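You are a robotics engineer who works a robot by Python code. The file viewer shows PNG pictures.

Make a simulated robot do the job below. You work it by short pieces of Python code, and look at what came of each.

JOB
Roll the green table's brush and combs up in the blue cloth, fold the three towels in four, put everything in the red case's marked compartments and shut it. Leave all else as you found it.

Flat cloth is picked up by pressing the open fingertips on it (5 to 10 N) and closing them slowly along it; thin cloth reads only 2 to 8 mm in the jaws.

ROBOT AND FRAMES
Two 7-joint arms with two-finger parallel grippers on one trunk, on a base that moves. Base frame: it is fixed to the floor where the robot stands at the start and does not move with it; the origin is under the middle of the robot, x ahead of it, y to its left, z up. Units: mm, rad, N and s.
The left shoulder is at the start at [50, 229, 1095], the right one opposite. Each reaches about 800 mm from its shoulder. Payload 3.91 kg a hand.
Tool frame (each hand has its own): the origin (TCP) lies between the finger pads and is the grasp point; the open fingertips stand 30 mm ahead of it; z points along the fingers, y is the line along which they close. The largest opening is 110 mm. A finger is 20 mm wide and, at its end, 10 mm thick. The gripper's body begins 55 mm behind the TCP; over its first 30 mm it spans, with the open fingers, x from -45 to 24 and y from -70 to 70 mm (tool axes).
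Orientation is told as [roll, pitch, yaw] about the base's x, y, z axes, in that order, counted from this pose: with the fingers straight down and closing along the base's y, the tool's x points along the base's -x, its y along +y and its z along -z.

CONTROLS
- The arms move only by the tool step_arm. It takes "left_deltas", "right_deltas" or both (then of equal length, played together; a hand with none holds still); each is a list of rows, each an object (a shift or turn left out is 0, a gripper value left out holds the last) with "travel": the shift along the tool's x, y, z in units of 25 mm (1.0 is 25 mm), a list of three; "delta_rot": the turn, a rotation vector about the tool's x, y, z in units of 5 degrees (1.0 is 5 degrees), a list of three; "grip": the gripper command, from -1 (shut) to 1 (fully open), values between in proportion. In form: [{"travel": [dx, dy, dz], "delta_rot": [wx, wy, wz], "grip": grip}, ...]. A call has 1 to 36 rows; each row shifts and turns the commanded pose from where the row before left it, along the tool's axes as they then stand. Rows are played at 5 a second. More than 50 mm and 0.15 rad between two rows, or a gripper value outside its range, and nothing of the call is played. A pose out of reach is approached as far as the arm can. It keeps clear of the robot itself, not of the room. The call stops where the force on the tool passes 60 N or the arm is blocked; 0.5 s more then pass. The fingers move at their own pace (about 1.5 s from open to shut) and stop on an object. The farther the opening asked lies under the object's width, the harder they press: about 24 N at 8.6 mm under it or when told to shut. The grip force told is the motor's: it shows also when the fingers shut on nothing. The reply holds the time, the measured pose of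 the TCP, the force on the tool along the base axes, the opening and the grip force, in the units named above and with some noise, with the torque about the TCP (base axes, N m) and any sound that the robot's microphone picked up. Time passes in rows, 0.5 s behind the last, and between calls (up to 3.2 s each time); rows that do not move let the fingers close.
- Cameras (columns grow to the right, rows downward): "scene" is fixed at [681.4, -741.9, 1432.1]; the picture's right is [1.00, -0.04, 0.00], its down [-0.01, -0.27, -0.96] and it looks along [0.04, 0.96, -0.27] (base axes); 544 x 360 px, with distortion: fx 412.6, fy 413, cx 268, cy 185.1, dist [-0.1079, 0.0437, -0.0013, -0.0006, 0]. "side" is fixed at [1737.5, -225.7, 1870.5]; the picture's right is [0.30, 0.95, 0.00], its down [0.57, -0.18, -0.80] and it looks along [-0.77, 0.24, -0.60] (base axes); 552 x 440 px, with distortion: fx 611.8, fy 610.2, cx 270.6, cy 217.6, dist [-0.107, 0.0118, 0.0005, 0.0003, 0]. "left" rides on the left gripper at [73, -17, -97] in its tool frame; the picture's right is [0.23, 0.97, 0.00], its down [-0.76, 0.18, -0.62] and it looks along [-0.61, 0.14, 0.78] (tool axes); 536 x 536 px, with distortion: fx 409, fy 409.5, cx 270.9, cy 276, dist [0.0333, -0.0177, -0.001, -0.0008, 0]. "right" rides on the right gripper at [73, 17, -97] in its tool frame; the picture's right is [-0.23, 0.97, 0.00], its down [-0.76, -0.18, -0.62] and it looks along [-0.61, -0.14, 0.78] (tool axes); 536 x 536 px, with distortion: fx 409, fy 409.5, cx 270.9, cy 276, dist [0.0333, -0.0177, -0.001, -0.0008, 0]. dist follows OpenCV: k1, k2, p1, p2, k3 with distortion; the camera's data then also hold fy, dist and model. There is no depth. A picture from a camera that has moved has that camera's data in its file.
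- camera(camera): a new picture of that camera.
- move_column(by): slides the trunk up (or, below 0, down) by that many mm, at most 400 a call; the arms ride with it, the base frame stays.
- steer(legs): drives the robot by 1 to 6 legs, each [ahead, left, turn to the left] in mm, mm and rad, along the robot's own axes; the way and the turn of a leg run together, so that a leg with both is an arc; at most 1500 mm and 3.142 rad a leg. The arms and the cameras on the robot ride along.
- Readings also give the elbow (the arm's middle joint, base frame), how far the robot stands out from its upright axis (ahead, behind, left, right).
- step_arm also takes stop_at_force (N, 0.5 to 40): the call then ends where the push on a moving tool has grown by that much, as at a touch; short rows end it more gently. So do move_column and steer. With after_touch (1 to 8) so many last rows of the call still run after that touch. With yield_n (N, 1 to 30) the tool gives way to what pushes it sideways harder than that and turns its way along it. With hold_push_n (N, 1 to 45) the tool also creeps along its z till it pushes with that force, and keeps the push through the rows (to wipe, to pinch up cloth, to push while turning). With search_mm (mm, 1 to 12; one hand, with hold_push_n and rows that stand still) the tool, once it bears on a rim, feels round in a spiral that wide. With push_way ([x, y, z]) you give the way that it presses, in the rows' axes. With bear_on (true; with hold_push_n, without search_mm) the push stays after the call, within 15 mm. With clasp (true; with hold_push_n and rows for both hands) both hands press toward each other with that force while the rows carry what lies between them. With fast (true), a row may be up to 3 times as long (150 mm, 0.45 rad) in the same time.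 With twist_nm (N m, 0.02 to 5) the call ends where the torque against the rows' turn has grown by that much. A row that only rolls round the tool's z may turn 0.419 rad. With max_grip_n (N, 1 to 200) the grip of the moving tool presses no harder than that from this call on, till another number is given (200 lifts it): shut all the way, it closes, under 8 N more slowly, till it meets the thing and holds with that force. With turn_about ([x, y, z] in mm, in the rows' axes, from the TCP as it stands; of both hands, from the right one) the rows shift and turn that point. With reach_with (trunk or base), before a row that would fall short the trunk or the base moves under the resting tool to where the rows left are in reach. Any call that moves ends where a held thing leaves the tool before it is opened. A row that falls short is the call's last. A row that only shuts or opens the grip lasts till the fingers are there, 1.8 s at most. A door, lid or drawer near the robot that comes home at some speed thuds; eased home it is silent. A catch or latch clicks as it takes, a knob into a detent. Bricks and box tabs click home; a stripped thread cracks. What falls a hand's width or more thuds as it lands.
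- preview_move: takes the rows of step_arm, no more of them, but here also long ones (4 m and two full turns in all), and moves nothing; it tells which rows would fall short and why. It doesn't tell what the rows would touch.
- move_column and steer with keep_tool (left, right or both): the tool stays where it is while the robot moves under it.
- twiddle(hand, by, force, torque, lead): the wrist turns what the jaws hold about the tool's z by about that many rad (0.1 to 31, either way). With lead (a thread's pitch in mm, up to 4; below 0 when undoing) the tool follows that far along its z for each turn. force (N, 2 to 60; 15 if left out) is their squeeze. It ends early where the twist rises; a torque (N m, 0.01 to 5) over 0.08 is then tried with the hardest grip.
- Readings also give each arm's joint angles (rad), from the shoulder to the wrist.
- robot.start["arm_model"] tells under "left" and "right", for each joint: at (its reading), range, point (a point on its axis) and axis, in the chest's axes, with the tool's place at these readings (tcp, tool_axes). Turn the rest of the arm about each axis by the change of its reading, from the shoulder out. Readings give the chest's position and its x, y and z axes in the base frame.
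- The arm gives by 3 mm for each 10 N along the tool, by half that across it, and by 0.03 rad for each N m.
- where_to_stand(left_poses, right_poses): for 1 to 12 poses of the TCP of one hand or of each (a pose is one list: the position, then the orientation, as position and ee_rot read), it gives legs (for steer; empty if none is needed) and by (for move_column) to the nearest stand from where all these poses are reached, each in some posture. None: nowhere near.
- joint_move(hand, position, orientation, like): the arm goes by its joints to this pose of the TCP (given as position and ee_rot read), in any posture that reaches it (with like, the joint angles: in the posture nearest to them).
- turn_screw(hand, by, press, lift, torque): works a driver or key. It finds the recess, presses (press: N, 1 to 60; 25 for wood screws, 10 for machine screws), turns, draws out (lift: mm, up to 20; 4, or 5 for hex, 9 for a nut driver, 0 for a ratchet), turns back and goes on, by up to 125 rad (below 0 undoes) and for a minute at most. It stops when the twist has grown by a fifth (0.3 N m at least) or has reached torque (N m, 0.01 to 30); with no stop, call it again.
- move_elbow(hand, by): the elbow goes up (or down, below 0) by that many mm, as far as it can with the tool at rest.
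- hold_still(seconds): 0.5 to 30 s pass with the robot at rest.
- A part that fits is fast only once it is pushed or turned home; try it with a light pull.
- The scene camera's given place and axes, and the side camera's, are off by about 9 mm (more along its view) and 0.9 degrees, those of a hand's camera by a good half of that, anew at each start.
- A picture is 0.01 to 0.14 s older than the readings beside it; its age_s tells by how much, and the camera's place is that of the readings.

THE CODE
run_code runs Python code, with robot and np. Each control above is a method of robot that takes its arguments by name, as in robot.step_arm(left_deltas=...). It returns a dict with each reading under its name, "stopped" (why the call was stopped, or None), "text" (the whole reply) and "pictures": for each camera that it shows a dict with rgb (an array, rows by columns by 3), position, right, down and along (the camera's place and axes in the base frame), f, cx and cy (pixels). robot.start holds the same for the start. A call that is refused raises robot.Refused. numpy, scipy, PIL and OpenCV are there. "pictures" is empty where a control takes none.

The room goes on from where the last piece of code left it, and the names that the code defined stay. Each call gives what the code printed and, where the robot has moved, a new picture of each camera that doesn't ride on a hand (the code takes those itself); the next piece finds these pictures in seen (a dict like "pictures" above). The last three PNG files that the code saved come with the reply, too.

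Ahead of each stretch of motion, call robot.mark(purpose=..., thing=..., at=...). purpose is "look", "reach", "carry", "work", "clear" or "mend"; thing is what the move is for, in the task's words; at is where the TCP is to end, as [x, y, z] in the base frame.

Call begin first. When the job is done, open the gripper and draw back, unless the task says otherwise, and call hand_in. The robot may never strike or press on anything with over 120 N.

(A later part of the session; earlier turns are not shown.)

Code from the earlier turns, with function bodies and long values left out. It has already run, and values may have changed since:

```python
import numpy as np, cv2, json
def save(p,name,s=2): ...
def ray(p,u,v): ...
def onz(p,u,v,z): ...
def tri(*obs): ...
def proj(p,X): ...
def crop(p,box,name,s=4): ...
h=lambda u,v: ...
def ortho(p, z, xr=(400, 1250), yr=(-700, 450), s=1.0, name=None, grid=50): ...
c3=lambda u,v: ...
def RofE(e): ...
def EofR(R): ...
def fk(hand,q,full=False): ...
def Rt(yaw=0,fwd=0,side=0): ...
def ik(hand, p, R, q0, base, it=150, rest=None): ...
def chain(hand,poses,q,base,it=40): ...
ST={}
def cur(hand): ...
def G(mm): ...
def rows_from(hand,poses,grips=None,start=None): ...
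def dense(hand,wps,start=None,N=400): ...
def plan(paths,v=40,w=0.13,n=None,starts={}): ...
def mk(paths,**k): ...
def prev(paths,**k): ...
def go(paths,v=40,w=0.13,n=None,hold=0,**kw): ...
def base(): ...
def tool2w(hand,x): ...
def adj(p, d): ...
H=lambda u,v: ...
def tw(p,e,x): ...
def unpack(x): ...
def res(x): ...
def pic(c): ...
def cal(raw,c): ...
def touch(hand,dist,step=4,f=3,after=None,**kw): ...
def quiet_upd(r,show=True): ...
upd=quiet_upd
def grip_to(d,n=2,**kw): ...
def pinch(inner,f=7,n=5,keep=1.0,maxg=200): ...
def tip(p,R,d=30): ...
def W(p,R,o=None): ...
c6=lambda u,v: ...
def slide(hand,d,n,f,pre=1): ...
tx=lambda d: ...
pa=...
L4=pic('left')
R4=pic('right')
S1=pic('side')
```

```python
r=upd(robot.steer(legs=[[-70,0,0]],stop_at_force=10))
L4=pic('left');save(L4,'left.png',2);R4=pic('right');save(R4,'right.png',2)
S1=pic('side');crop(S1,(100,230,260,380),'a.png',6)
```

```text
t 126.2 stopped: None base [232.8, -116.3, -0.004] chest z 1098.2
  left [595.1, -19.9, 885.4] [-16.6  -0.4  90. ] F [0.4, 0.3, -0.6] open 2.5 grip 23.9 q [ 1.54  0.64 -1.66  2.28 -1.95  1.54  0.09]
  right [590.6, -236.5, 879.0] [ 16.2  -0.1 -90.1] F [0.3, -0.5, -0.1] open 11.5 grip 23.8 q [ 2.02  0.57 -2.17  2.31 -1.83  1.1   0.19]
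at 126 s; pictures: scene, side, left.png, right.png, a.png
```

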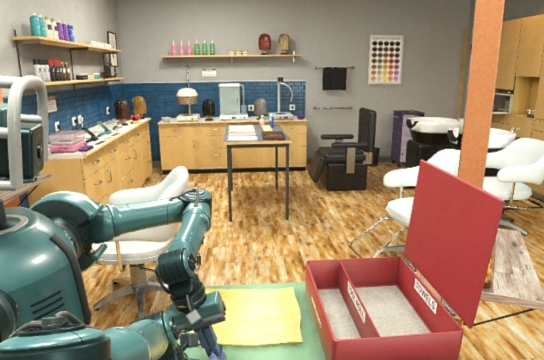

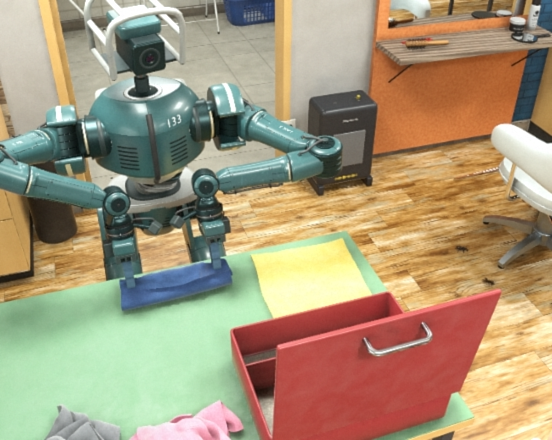

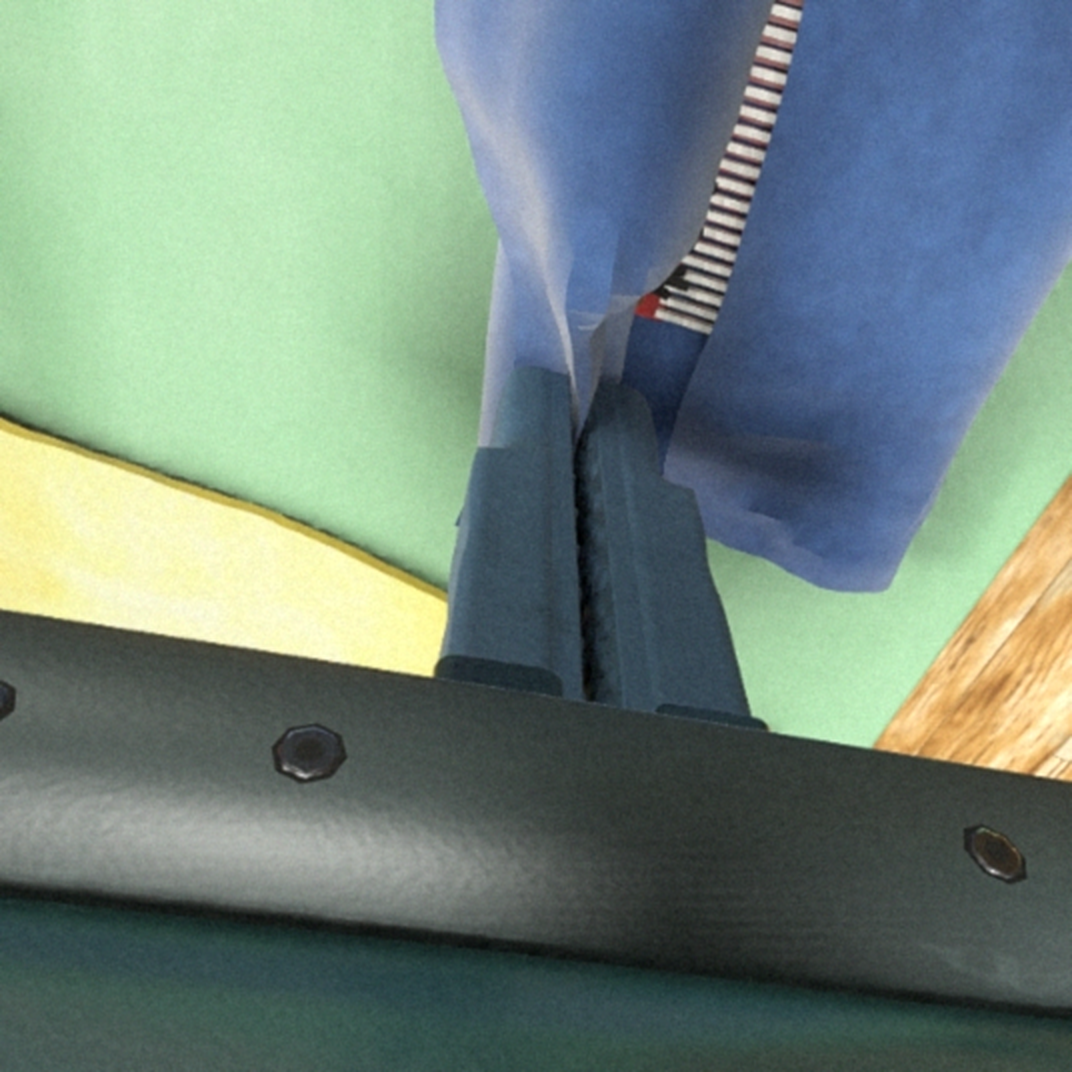

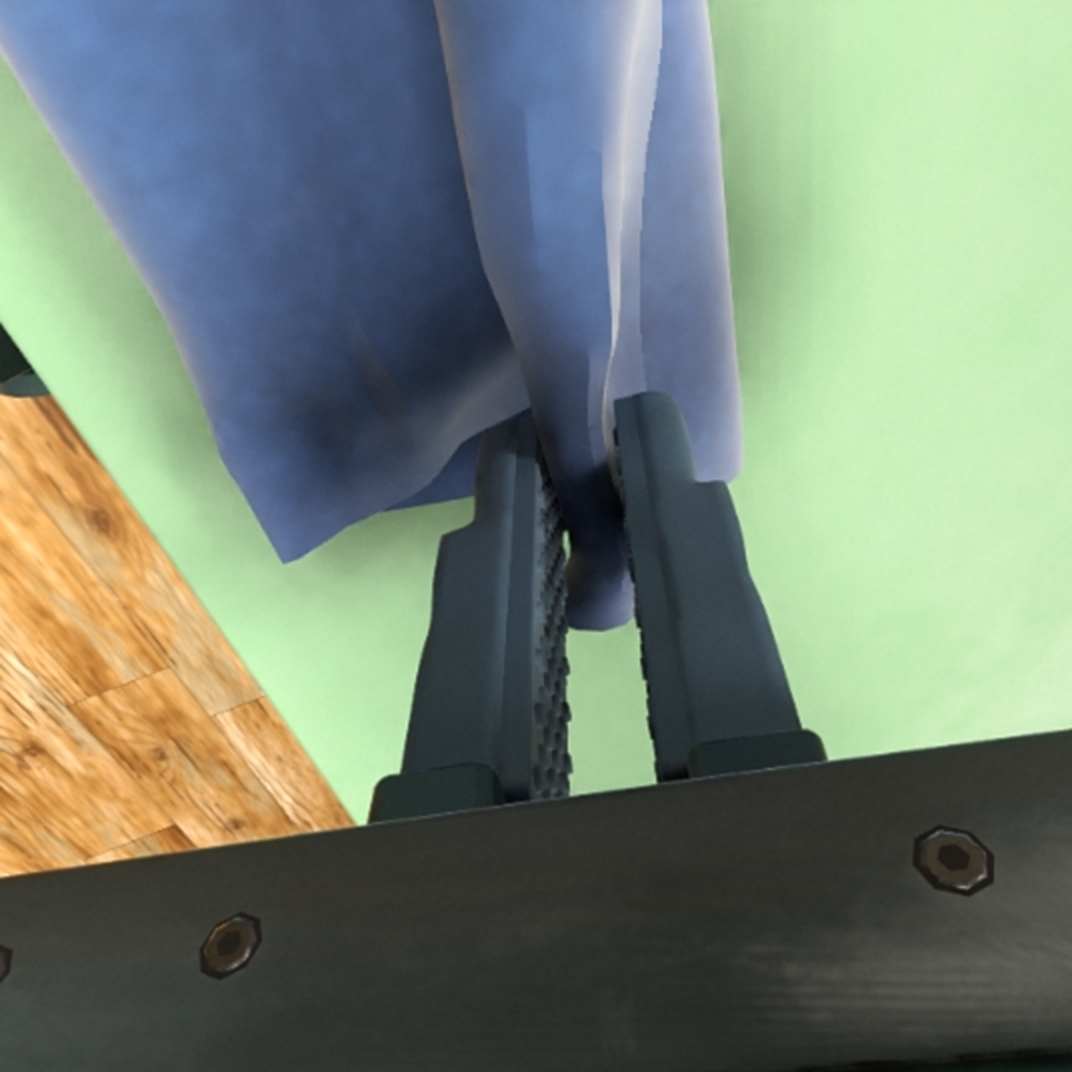

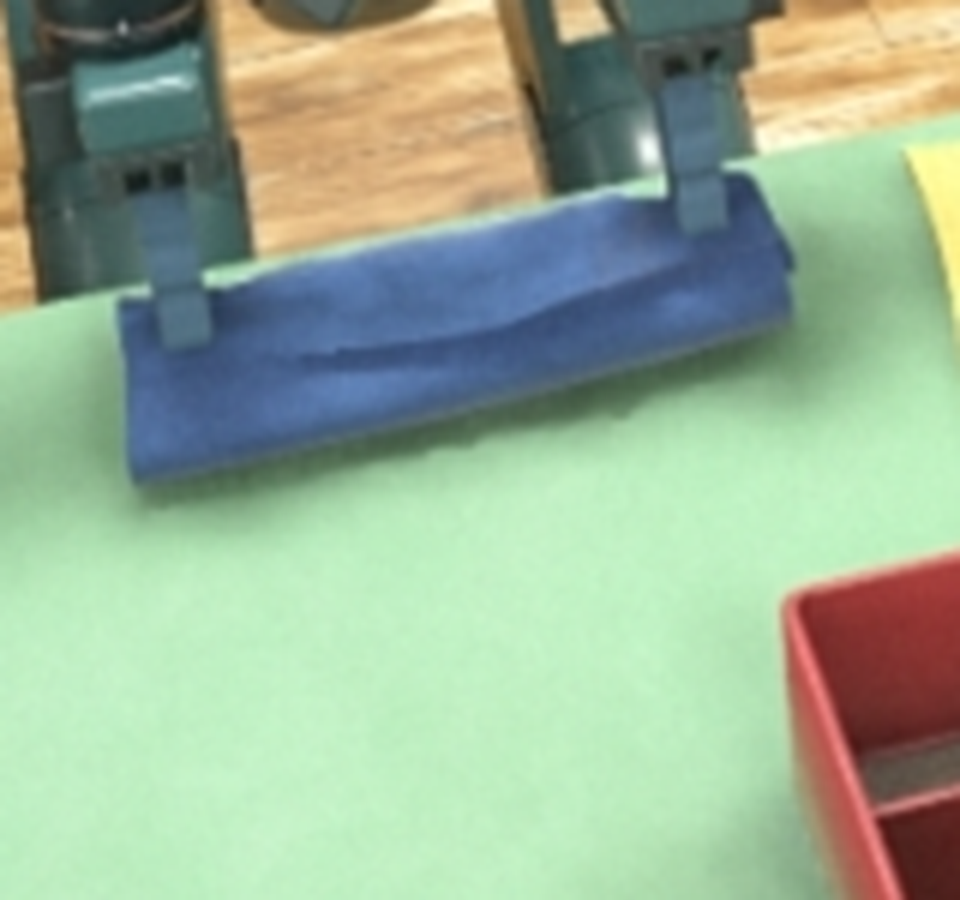

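```python
for z in (808,825,840,850):
    print(z,'flap edge',[onz(L4,*h(*uv),z).round() for uv in [(665,470),(712,333),(805,5)]],'rear',[onz(L4,*h(*uv),z).round() for uv in [(890,588),(985,400),(1070,250)]],'front',[onz(L4,*h(*uv),z).round() for uv in [(480,440),(497,250)]])
    print(z,'R rear',[onz(R4,*h(*uv),z).round() for uv in [(5,55),(170,330),(286,562)]],'front',[onz(R4,*h(*uv),z).round() for uv in [(710,10),(742,470)]],'flap end',onz(R4,*h(525,410),z).round())
print('comb corner',onz(L4,*h(637,315),806).round(),onz(L4,*h(657,320),809).round(),'bristle',[onz(L4,*h(683,278),z).round() for z in (812,822,832)])
crop(L4,(280,100,400,260),'a.png',8)
Sc1=pic('scene');crop(Sc1,(150,290,290,360),'b.png',8)
```

```text
808 flap edge [array([583.,  10., 808.]), array([585., -25., 808.]), array([590., -84., 808.])] rear [array([523.,  19., 808.]), array([528., -30., 808.]), array([530., -61., 808.])] front [array([630.,  20., 808.]), array([635., -27., 808.])]
808 R rear [array([ 535., -162.,  808.]), array([ 536., -207.,  808.]), array([ 534., -262.,  808.])] front [array([ 647., -185.,  808.]), array([ 645., -283.,  808.])] flap end [ 596. -247.  808.]
825 flap edge [array([584.,   0., 825.]), array([585., -31., 825.]), array([589., -84., 825.])] rear [array([529.,   9., 825.]), array([534., -36., 825.]), array([535., -63., 825.])] front [array([626.,  10., 825.]), array([630., -33., 825.])]
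825 R rear [array([ 539., -162.,  825.]), array([ 540., -202.,  825.]), array([ 538., -252.,  825.])] front [array([ 639., -182.,  825.]), array([ 637., -270.,  825.])] flap end [ 593. -238.  825.]
840 flap edge [array([584.,  -8., 840.]), array([585., -37., 840.]), array([589., -84., 840.])] rear [array([534.,  -0., 840.]), array([539., -41., 840.]), array([540., -66., 840.])] front [array([622.,   0., 840.]), array([626., -38., 840.])]
840 R rear [array([ 542., -162.,  840.]), array([ 544., -198.,  840.]), array([ 542., -242.,  840.])] front [array([ 633., -180.,  840.]), array([ 631., -259.,  840.])] flap end [ 591. -230.  840.]
850 flap edge [array([584., -14., 850.]), array([585., -40., 850.]), array([589., -85., 850.])] rear [array([538.,  -7., 850.]), array([542., -44., 850.]), array([543., -67., 850.])] front [array([619.,  -6., 850.]), array([623., -42., 850.])]
850 R rear [array([ 545., -162.,  850.]), array([ 546., -195.,  850.]), array([ 544., -236.,  850.])] front [array([ 628., -179.,  850.]), array([ 626., -251.,  850.])] flap end [ 590. -224.  850.]
comb corner [601. -23. 806.] [597. -24. 809.] bristle [array([594., -35., 812.]), array([594., -39., 822.]), array([593., -42., 832.])]
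at 126 s; pictures: a.png, b.png
```

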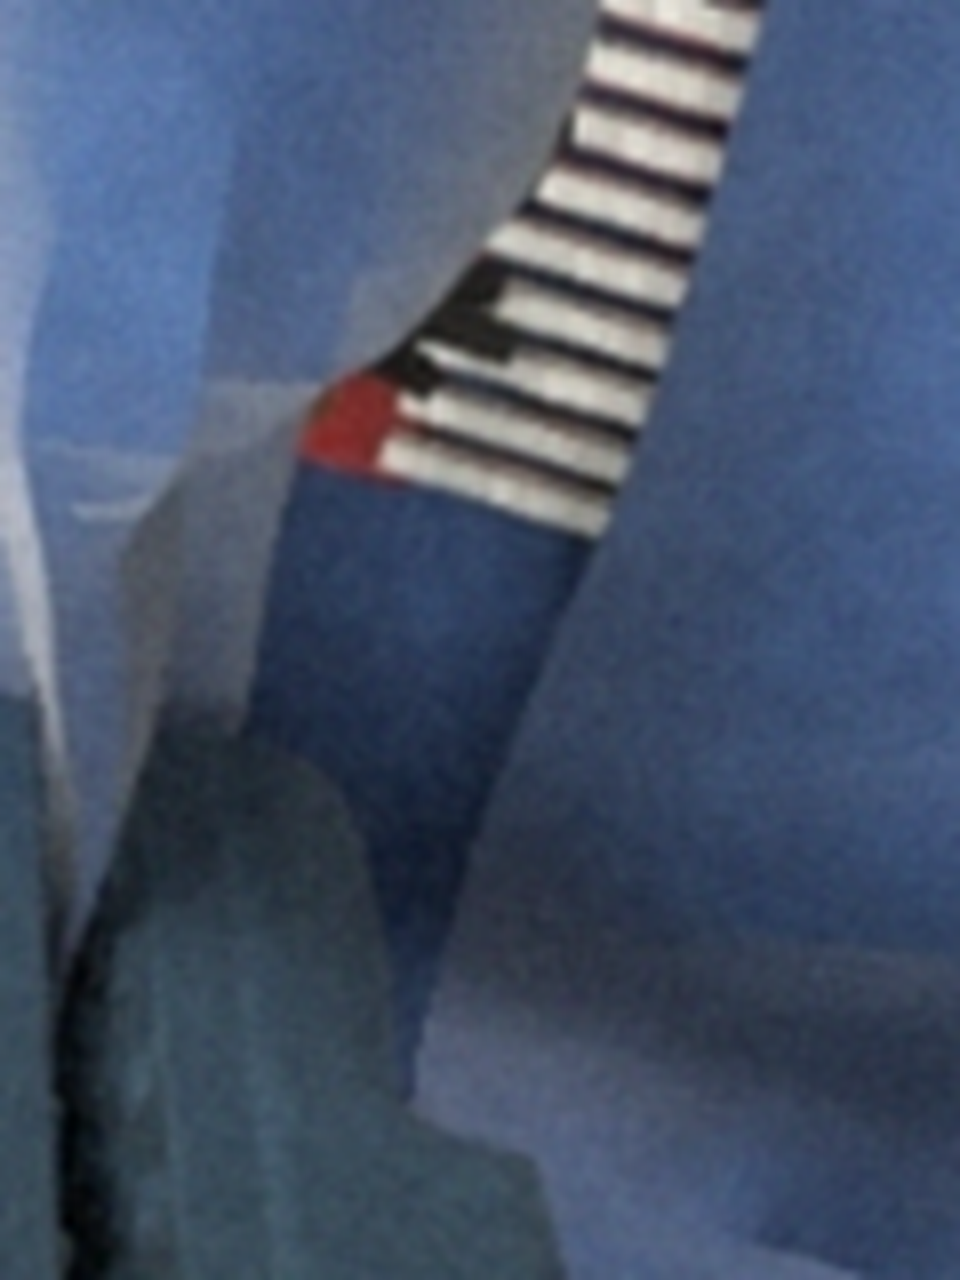

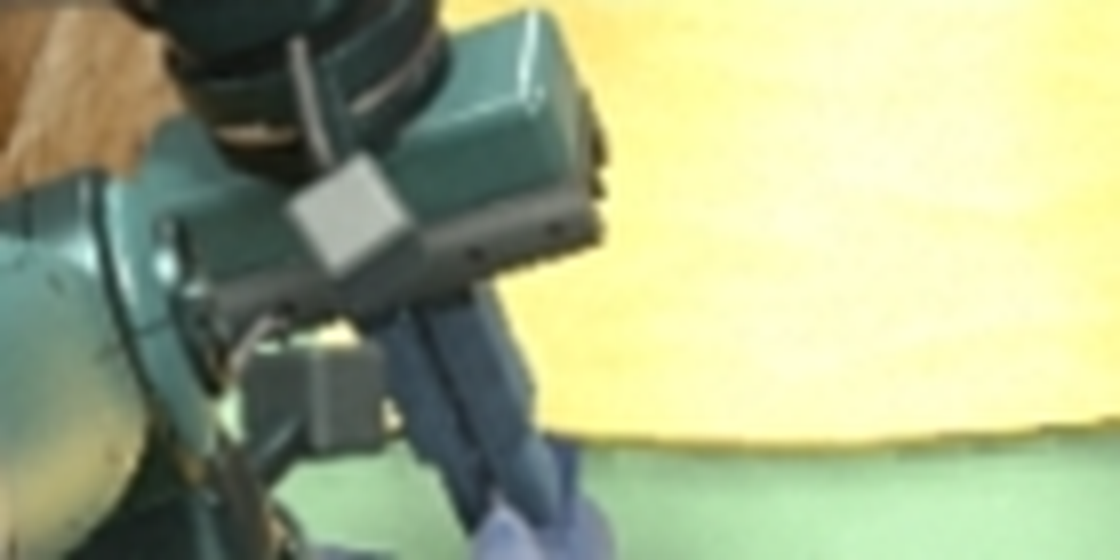

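```python
robot.mark(purpose='mend',thing='open the first flap of the blue cloth again',at=[585,-170,900])
pa={'left':[W([635,-20,858],Rt(90,12)),W([662,-20,852],Rt(90,8))],
    'right':[W([632,-237,850],Rt(-90,12)),W([660,-237,843],Rt(-90,8))]}
r=go(pa,v=16)
L4=pic('left');save(L4,'left.png',2);R4=pic('right');save(R4,'right.png',2)
S1=pic('side');crop(S1,(100,230,260,380),'a.png',6)
```

```text
t 128.0 stopped: None base [232.8, -116.3, -0.004] chest z 1098.2
  left [657.2, -20.1, 882.3] [-8.1 -0.2 90. ] F [0.2, -0.1, -0.2] open 2.5 grip 24.0 q [ 1.53  0.6  -1.62  1.96 -1.77  1.5  -0.19]
  right [655.0, -236.2, 872.6] [  8.   -0.1 -90. ] F [0.0, -0.3, 0.2] open 11.5 grip 24.2 q [ 1.94  0.55 -2.13  1.98 -1.56  1.09 -0.2 ]
  miss left [-0.6 -0.1  0.6]
  miss right [-0.8  0.8 -0.1]
at 128 s; pictures: scene, side, left.png, right.png, a.png
```

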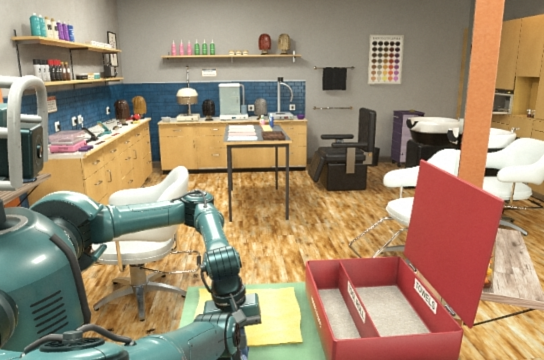

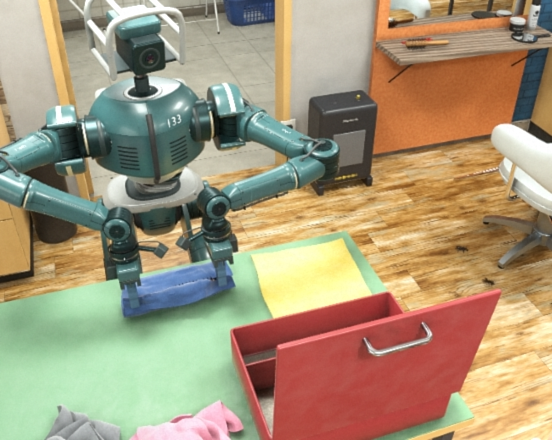

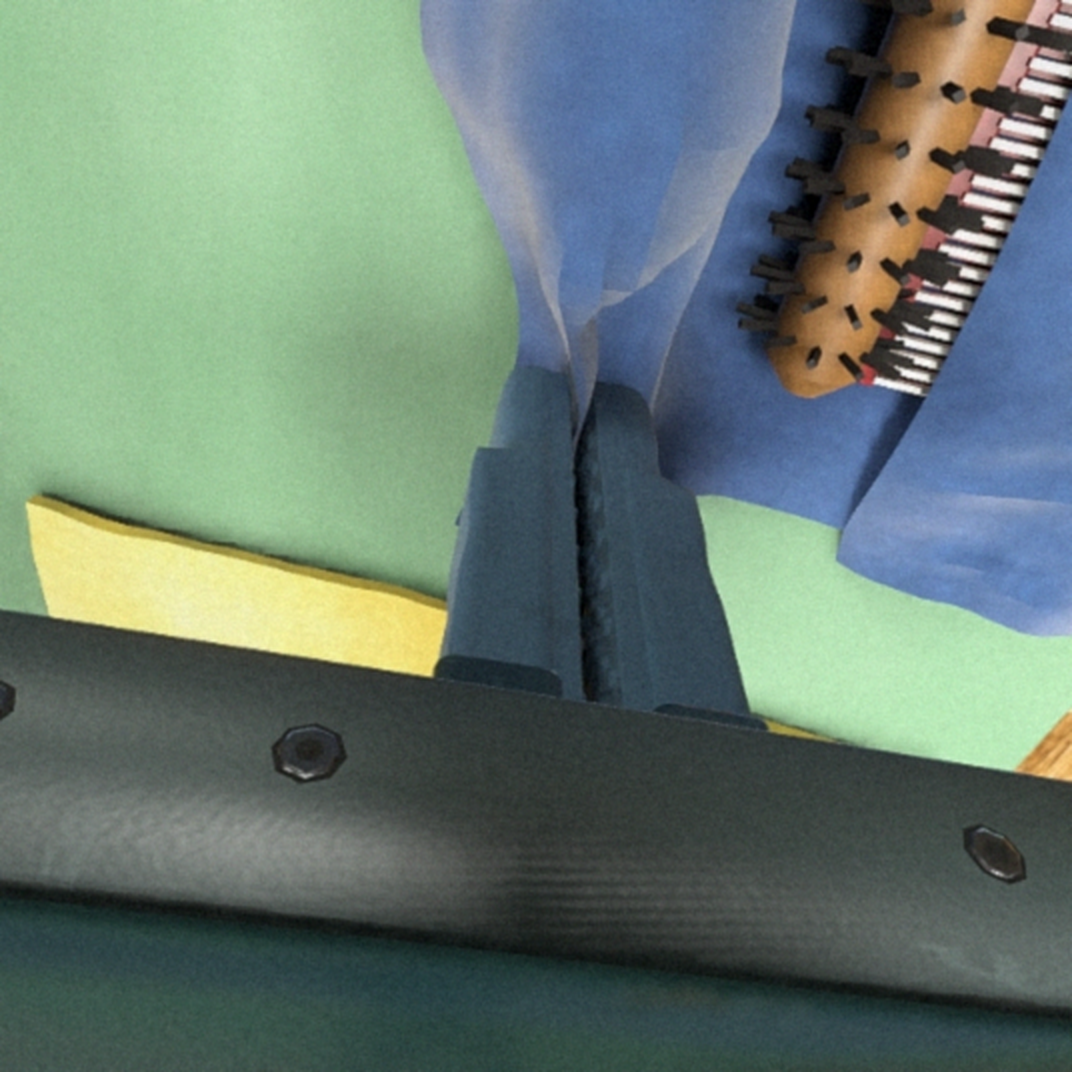

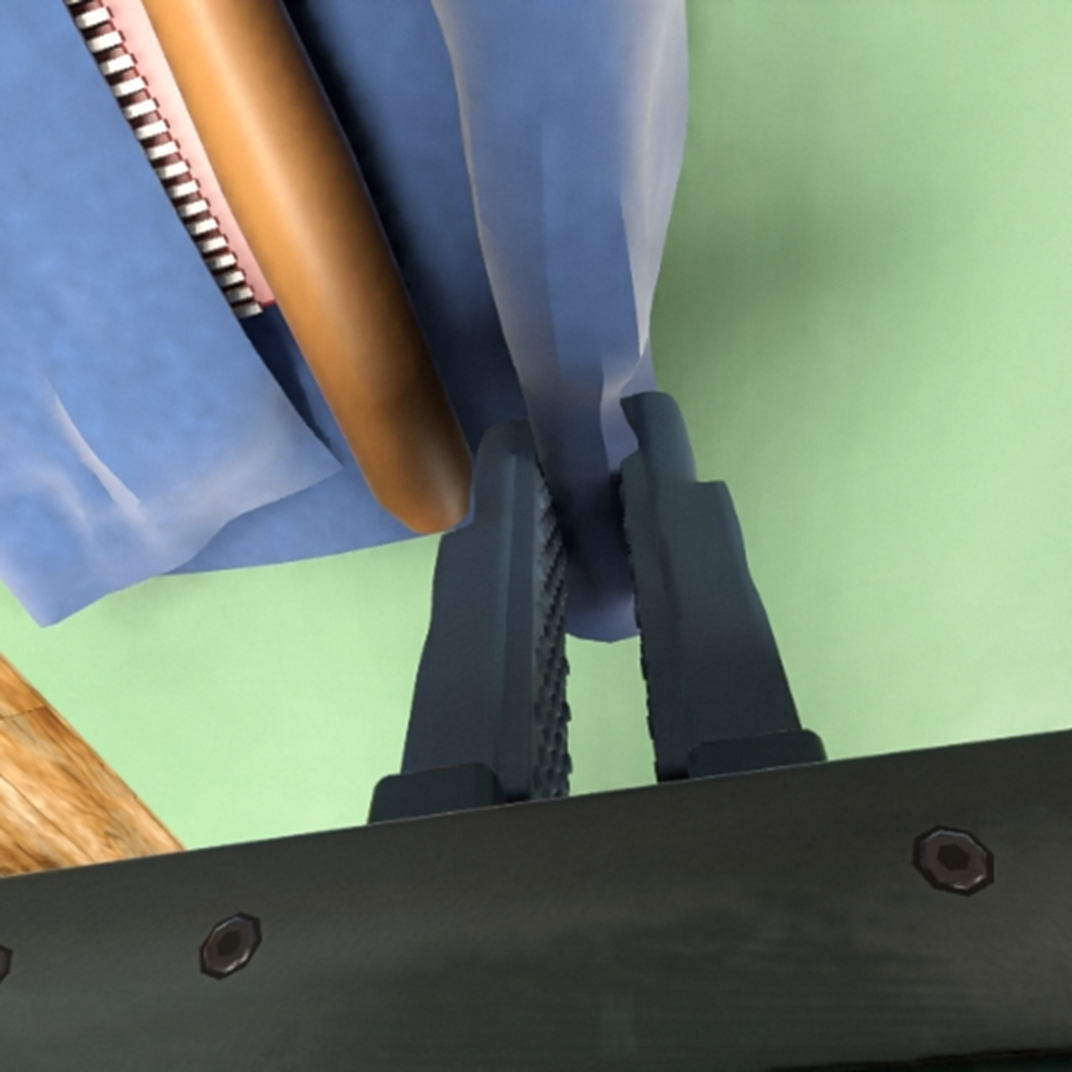

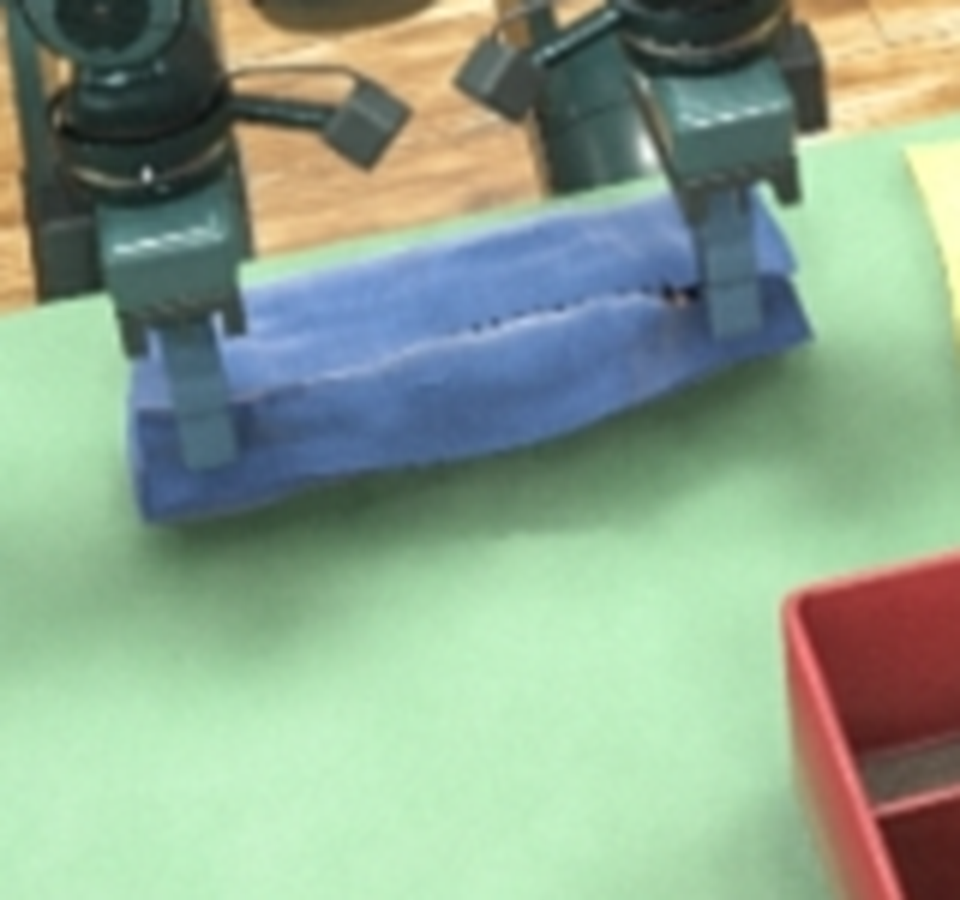

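```python
for z in (805,812,820,830):
    print(z,'L flap',[onz(L4,*h(*uv),z).round() for uv in [(838,560),(925,397),(1070,95)]],'R flap',[onz(R4,*h(*uv),z).round() for uv in [(70,0),(240,320),(342,466),(45,627)]])
print('brush',onz(L4,*h(808,385),821).round(),onz(L4,*h(965,5),821).round(),onz(R4,*h(212,0),821).round(),onz(R4,*h(425,515),821).round())
print('comb',onz(L4,*h(863,385),806).round(),onz(R4,*h(275,303),806).round(),onz(R4,*h(262,310),810).round())
print('edges',onz(L4,*h(760,505),801).round(),onz(R4,*h(380,547),801).round(),onz(R4,*h(170,575),801).round())
for uv in [(260,290),(450,238),(640,192)]:
    print([onz(S1,*c6(*uv),z).round() for z in (805,815,825,835)])
```

```text
805 L flap [array([585.,  22., 805.]), array([587., -25., 805.]), array([592., -83., 805.])] R flap [array([ 601., -158.,  805.]), array([ 603., -210.,  805.]), array([ 609., -246.,  805.]), array([ 528., -265.,  805.])]
812 L flap [array([588.,  17., 812.]), array([590., -27., 812.]), array([595., -83., 812.])] R flap [array([ 603., -158.,  812.]), array([ 605., -208.,  812.]), array([ 611., -242.,  812.]), array([ 534., -261.,  812.])]
820 L flap [array([591.,  12., 820.]), array([593., -30., 820.]), array([598., -83., 820.])] R flap [array([ 606., -158.,  820.]), array([ 607., -205.,  820.]), array([ 613., -238.,  820.]), array([ 540., -255.,  820.])]
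830 L flap [array([596.,   6., 830.]), array([597., -34., 830.]), array([602., -83., 830.])] R flap [array([ 609., -158.,  830.]), array([ 610., -202.,  830.]), array([ 615., -232.,  830.]), array([ 548., -249.,  830.])]
brush [616. -26. 821.] [620. -90. 821.] [ 624. -163.  821.] [ 625. -253.  821.]
comb [601. -24. 806.] [ 610. -208.  806.] [ 609. -208.  810.]
edges [608.  15. 801.] [ 608. -271.  801.] [ 559. -263.  801.]
[array([ 534., -205.,  805.]), array([ 546., -205.,  815.]), array([ 557., -206.,  825.]), array([ 568., -206.,  835.])]
[array([ 526., -121.,  805.]), array([ 537., -122.,  815.]), array([ 548., -123.,  825.]), array([ 560., -124.,  835.])]
[array([520., -35., 805.]), array([532., -37., 815.]), array([543., -39., 825.]), array([555., -41., 835.])]
at 128 s; pictures: none, as the robot has not moved
```

```python
robot.mark(purpose='mend',thing='lay the tail of the blue cloth flat again',at=[722,-237,835])
pa={'left':[W([692,-20,832],Rt(90,4)),W([709,-20,805],Rt(90,0))],
    'right':[W([686,-237,828],Rt(-90,4)),W([701,-237,806],Rt(-90,0))]}
r=go(pa,v=16)
a={}
for hh in('left','right'):
    p,R=cur(hh);a[hh+'_deltas']=[{'travel':(R.T@np.array([8,0,-0.5])/25).tolist(),'grip':G(w)} for w in (24,42,60)]
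r=upd(robot.step_arm(**a))
robot.mark(purpose='reach',thing='first flap of the blue cloth',at=[586,-135,840])
pa={'left':[([735,-18,880],Rt(90),60),([700,50,925],Rt(90),70),([670,90,930],Rt(90),70)],
    'right':[([725,-237,880],Rt(-88),56),([650,-190,925],Rt(-45),50),([586,-137,895],Rt(0),50)]}
r=prev(pa,v=30)
r=go(pa,v=30)
R4=pic('right');save(R4,'right.png',2)
S1=pic('side');crop(S1,(100,230,260,380),'a.png',6)
```

```text
t 129.6 stopped: None base [232.8, -116.3, -0.004] chest z 1098.1
  left [708.9, -20.6, 834.6] [-0.1  0.2 90.1] F [0.1, -0.3, -0.1] open 2.5 grip 23.8 q [ 1.44  0.5  -1.63  1.61 -1.69  1.45 -0.44]
  right [701.4, -237.9, 836.0] [ -0.2   0.2 -89.9] F [0.1, -0.2, 0.2] open 11.5 grip 23.1 q [ 1.8   0.46 -2.11  1.66 -1.38  1.12 -0.48]
  miss left [-0.1 -0.6 -0.4]
  miss right [ 0.4 -0.9  0. ]
t 131.0 stopped: None base [232.8, -116.3, -0.004] chest z 1098.1
  left [733.5, -19.9, 832.8] [ 0.1  0.3 90.1] F [-0.1, -0.3, -0.3] open 60.2 grip 0.1 q [ 1.44  0.46 -1.62  1.49 -1.68  1.45 -0.52]
  right [725.5, -237.9, 835.2] [ -0.2   0.2 -90. ] F [-0.1, -0.3, 0.0] open 60.2 grip 0.1 q [ 1.77  0.43 -2.09  1.55 -1.36  1.14 -0.56]
15 rows: every row is in reach
t 134.4 stopped: None base [232.8, -116.3, -0.004] chest z 1097.9
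  left [669.8, 89.7, 931.0] [-0.1 -0.2 90. ] F [-0.1, -0.3, -0.2] open 70.3 grip 0.1 q [ 1.61  0.87 -1.55  1.9  -1.53  1.61 -0.54]
  right [585.0, -137.0, 893.7] [-0.3 -0.1 -0.1] F [0.2, -0.3, 0.0] open 50.1 grip 0.1 q [ 1.86  0.3  -1.91  1.97 -1.4   1.24 -1.55]
  miss left [-0.2 -0.3  1. ]
  miss right [-1.   0.  -1.3]
at 134 s; pictures: scene, side, right.png, a.png
```

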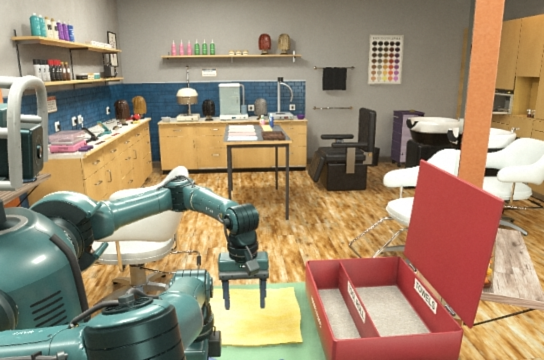

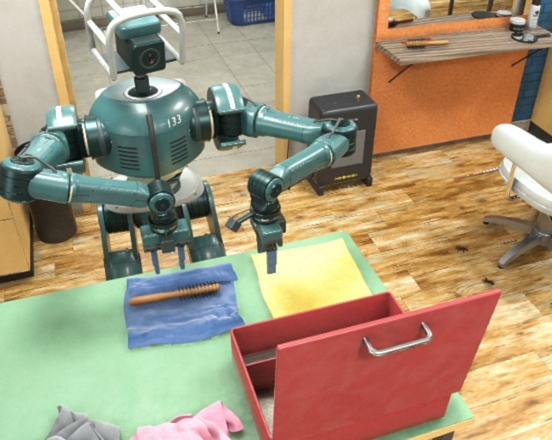

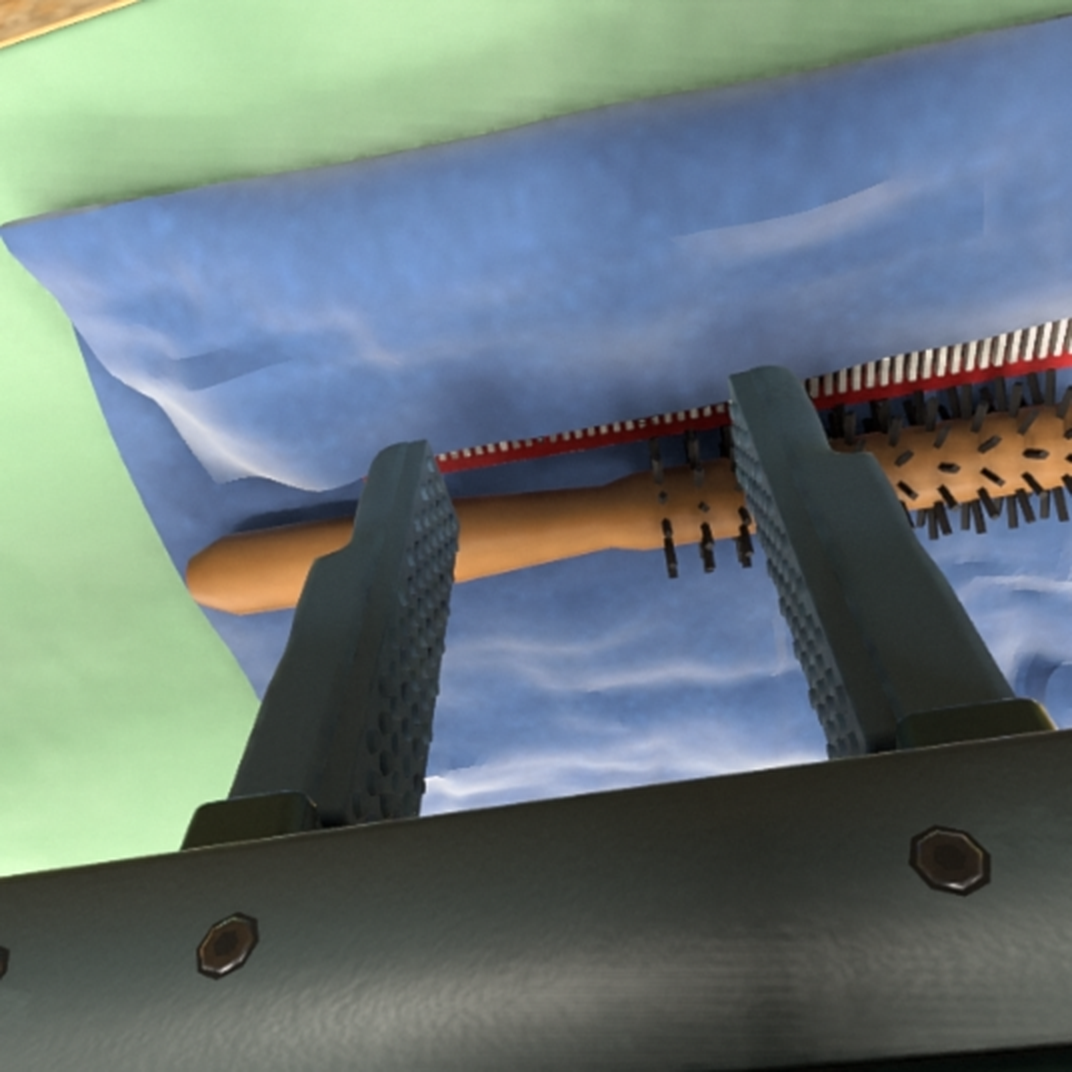

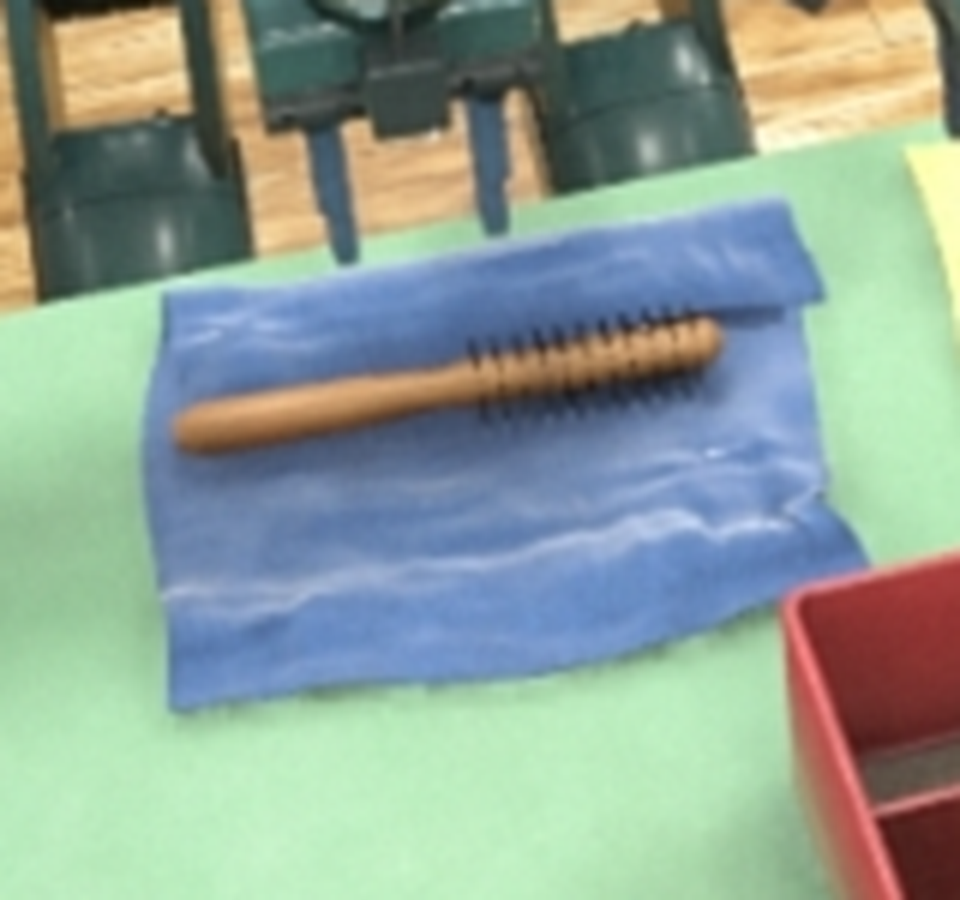

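```python
ortho(R4,811,xr=(490,730),yr=(-300,-30),s=4,name='o1.png')
ortho(S1,803,xr=(480,830),yr=(-330,70),s=2.5,name='o2.png')
print('brush',onz(R4,*h(192,582),821).round(),onz(R4,*h(620,512),821).round(),onz(R4,*h(1060,455),821).round())
print('bristle rear',onz(R4,*h(653,438),812).round(),onz(R4,*h(1030,372),812).round())
```

```text
brush [ 626. -249.  821.] [ 629. -136.  821.] [636. -34. 821.]
bristle rear [ 616. -125.  812.] [618. -39. 812.]
at 134 s; pictures: o1.png, o2.png
```

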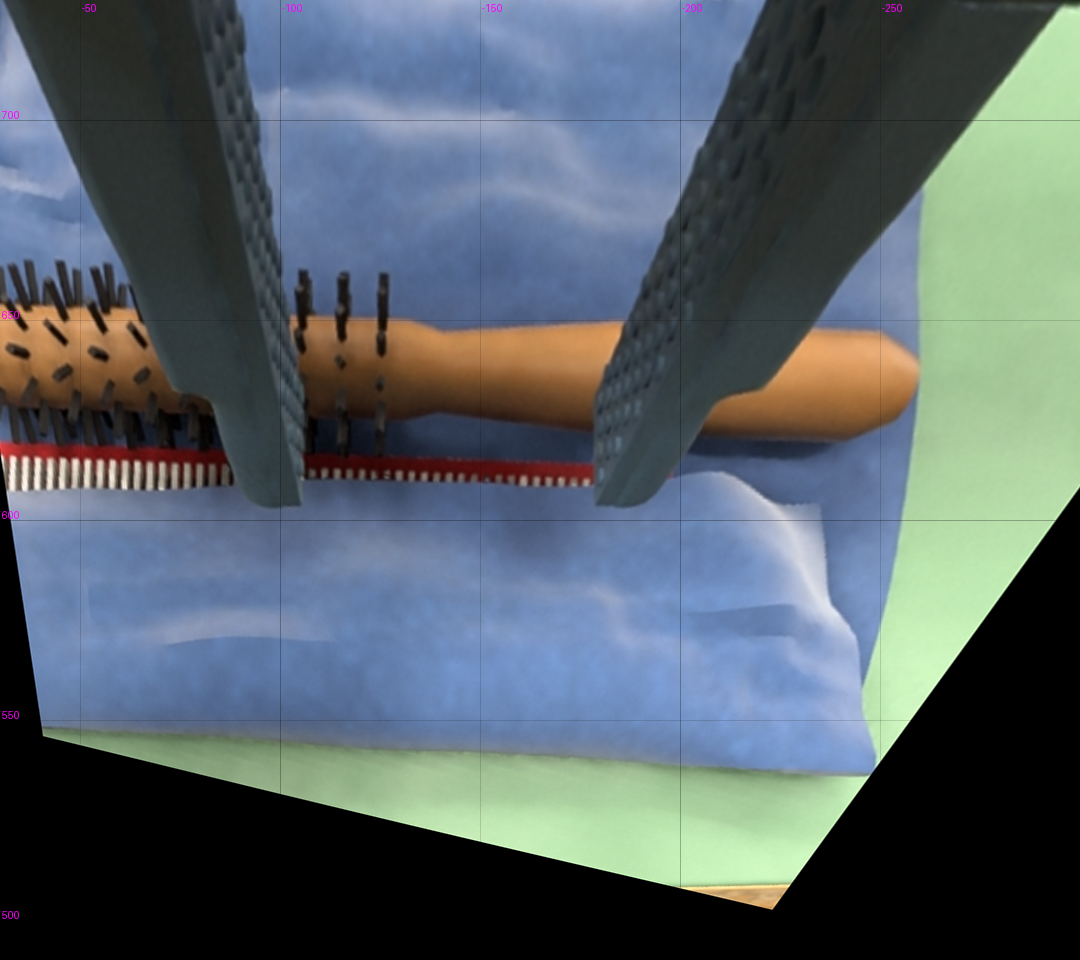

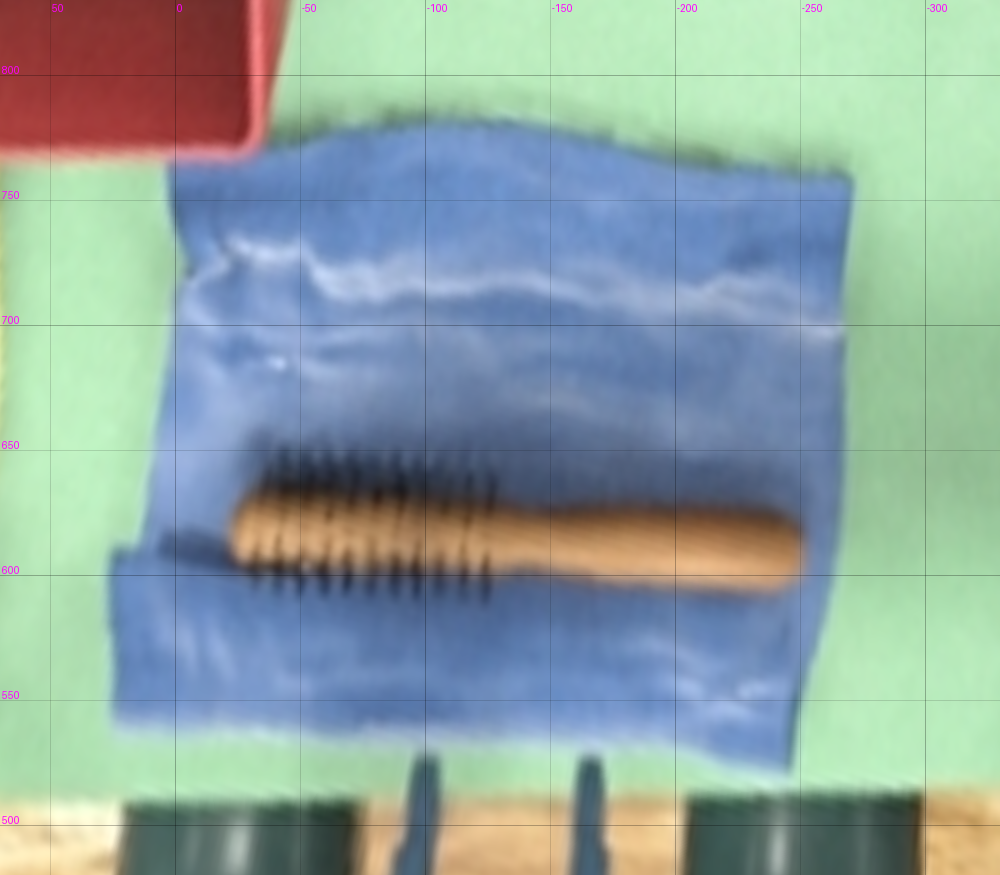

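```python
r=go({'right':[([597,-114,842],Rt(0),50)]},v=16)
robot.mark(purpose='work',thing='pinch the flap of the blue cloth',at=[597,-114,840])
r=pinch({'right':None},f=5,n=8)
R4=pic('right');save(R4,'right.png',2)
```

```text
t 135.9 stopped: None base [232.8, -116.3, -0.004] chest z 1098.0
  left [669.8, 89.4, 930.7] [-0.1 -0.1 90. ] F [-0.2, -0.5, -0.2] open 70.3 grip 0.2 q [ 1.61  0.87 -1.55  1.9  -1.53  1.61 -0.54]
  right [597.4, -114.0, 842.6] [ 0.2 -0.1  0.3] F [0.0, -0.4, 0.1] open 50.1 grip 0.1 q [ 1.75  0.2  -1.97  1.86 -1.5   1.18 -1.55]
  miss right [0.4 0.  0.6]
t 140.3 stopped: None base [232.8, -116.3, -0.004] chest z 1097.9
  left [669.8, 89.5, 930.8] [-0.1 -0.1 90. ] F [-0.1, -0.3, -0.1] open 70.3 grip 0.1 q [ 1.61  0.87 -1.55  1.9  -1.53  1.61 -0.54]
  right [597.4, -113.8, 838.6] [0.1 0.1 0.2] F [-0.2, -0.3, 0.1] open 11.2 grip 24.4 q [ 1.74  0.2  -1.97  1.85 -1.5   1.18 -1.55]
  extra {'left_mean force': [-0.09, -0.34, -0.2], 'right_mean force': [0.49, -0.43, 4.01]}
at 140 s; pictures: scene, side, right.png
```

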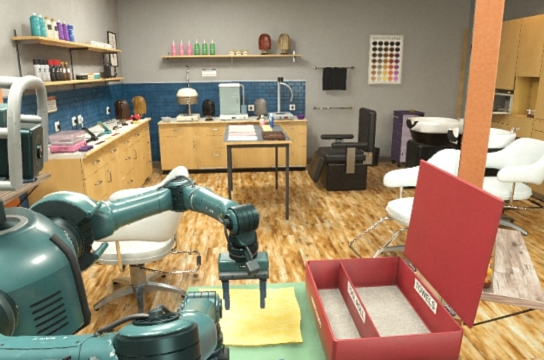

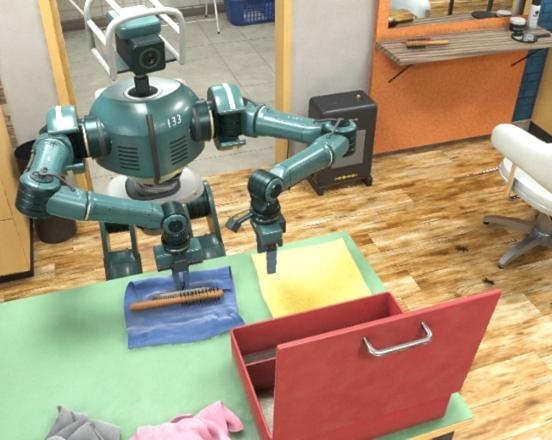

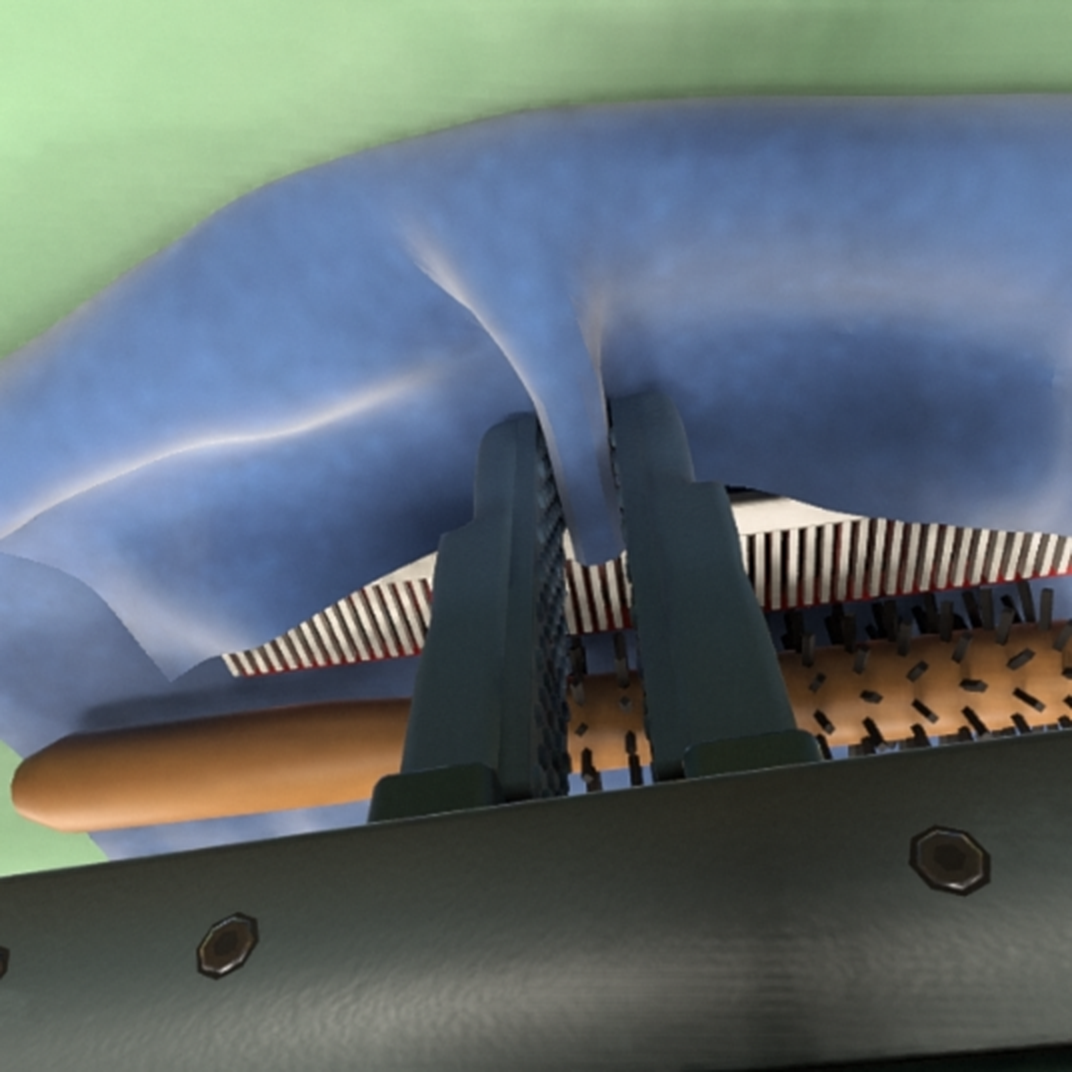

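```python
robot.mark(purpose='work',thing='fold the flap of the blue cloth over the brush',at=[690,-135,845])
pa={'right':[W([594,-117,850],Rt(0,0)),W([608,-124,888],Rt(0,-5)),W([648,-132,882],Rt(0,-18))]}
r=go(pa,v=16)
R4=pic('right');save(R4,'right.png',2)
S1=pic('side');crop(S1,(100,230,260,380),'a.png',6)
```

```text
t 142.7 stopped: None base [232.8, -116.3, -0.004] chest z 1097.9
  left [669.9, 89.4, 930.8] [-0.1 -0.1 90. ] F [0.0, -0.3, -0.1] open 70.3 grip 0.1 q [ 1.61  0.87 -1.55  1.9  -1.53  1.61 -0.54]
  right [656.6, -132.7, 910.3] [ 0.2 17.8  0.2] F [0.0, -0.2, 0.0] open 11.2 grip 24.1 q [ 1.72  0.23 -1.8   1.45 -1.11  1.52 -2.  ]
  miss right [-0.7 -0.7 -0.2]
at 143 s; pictures: scene, side, right.png, a.png
```

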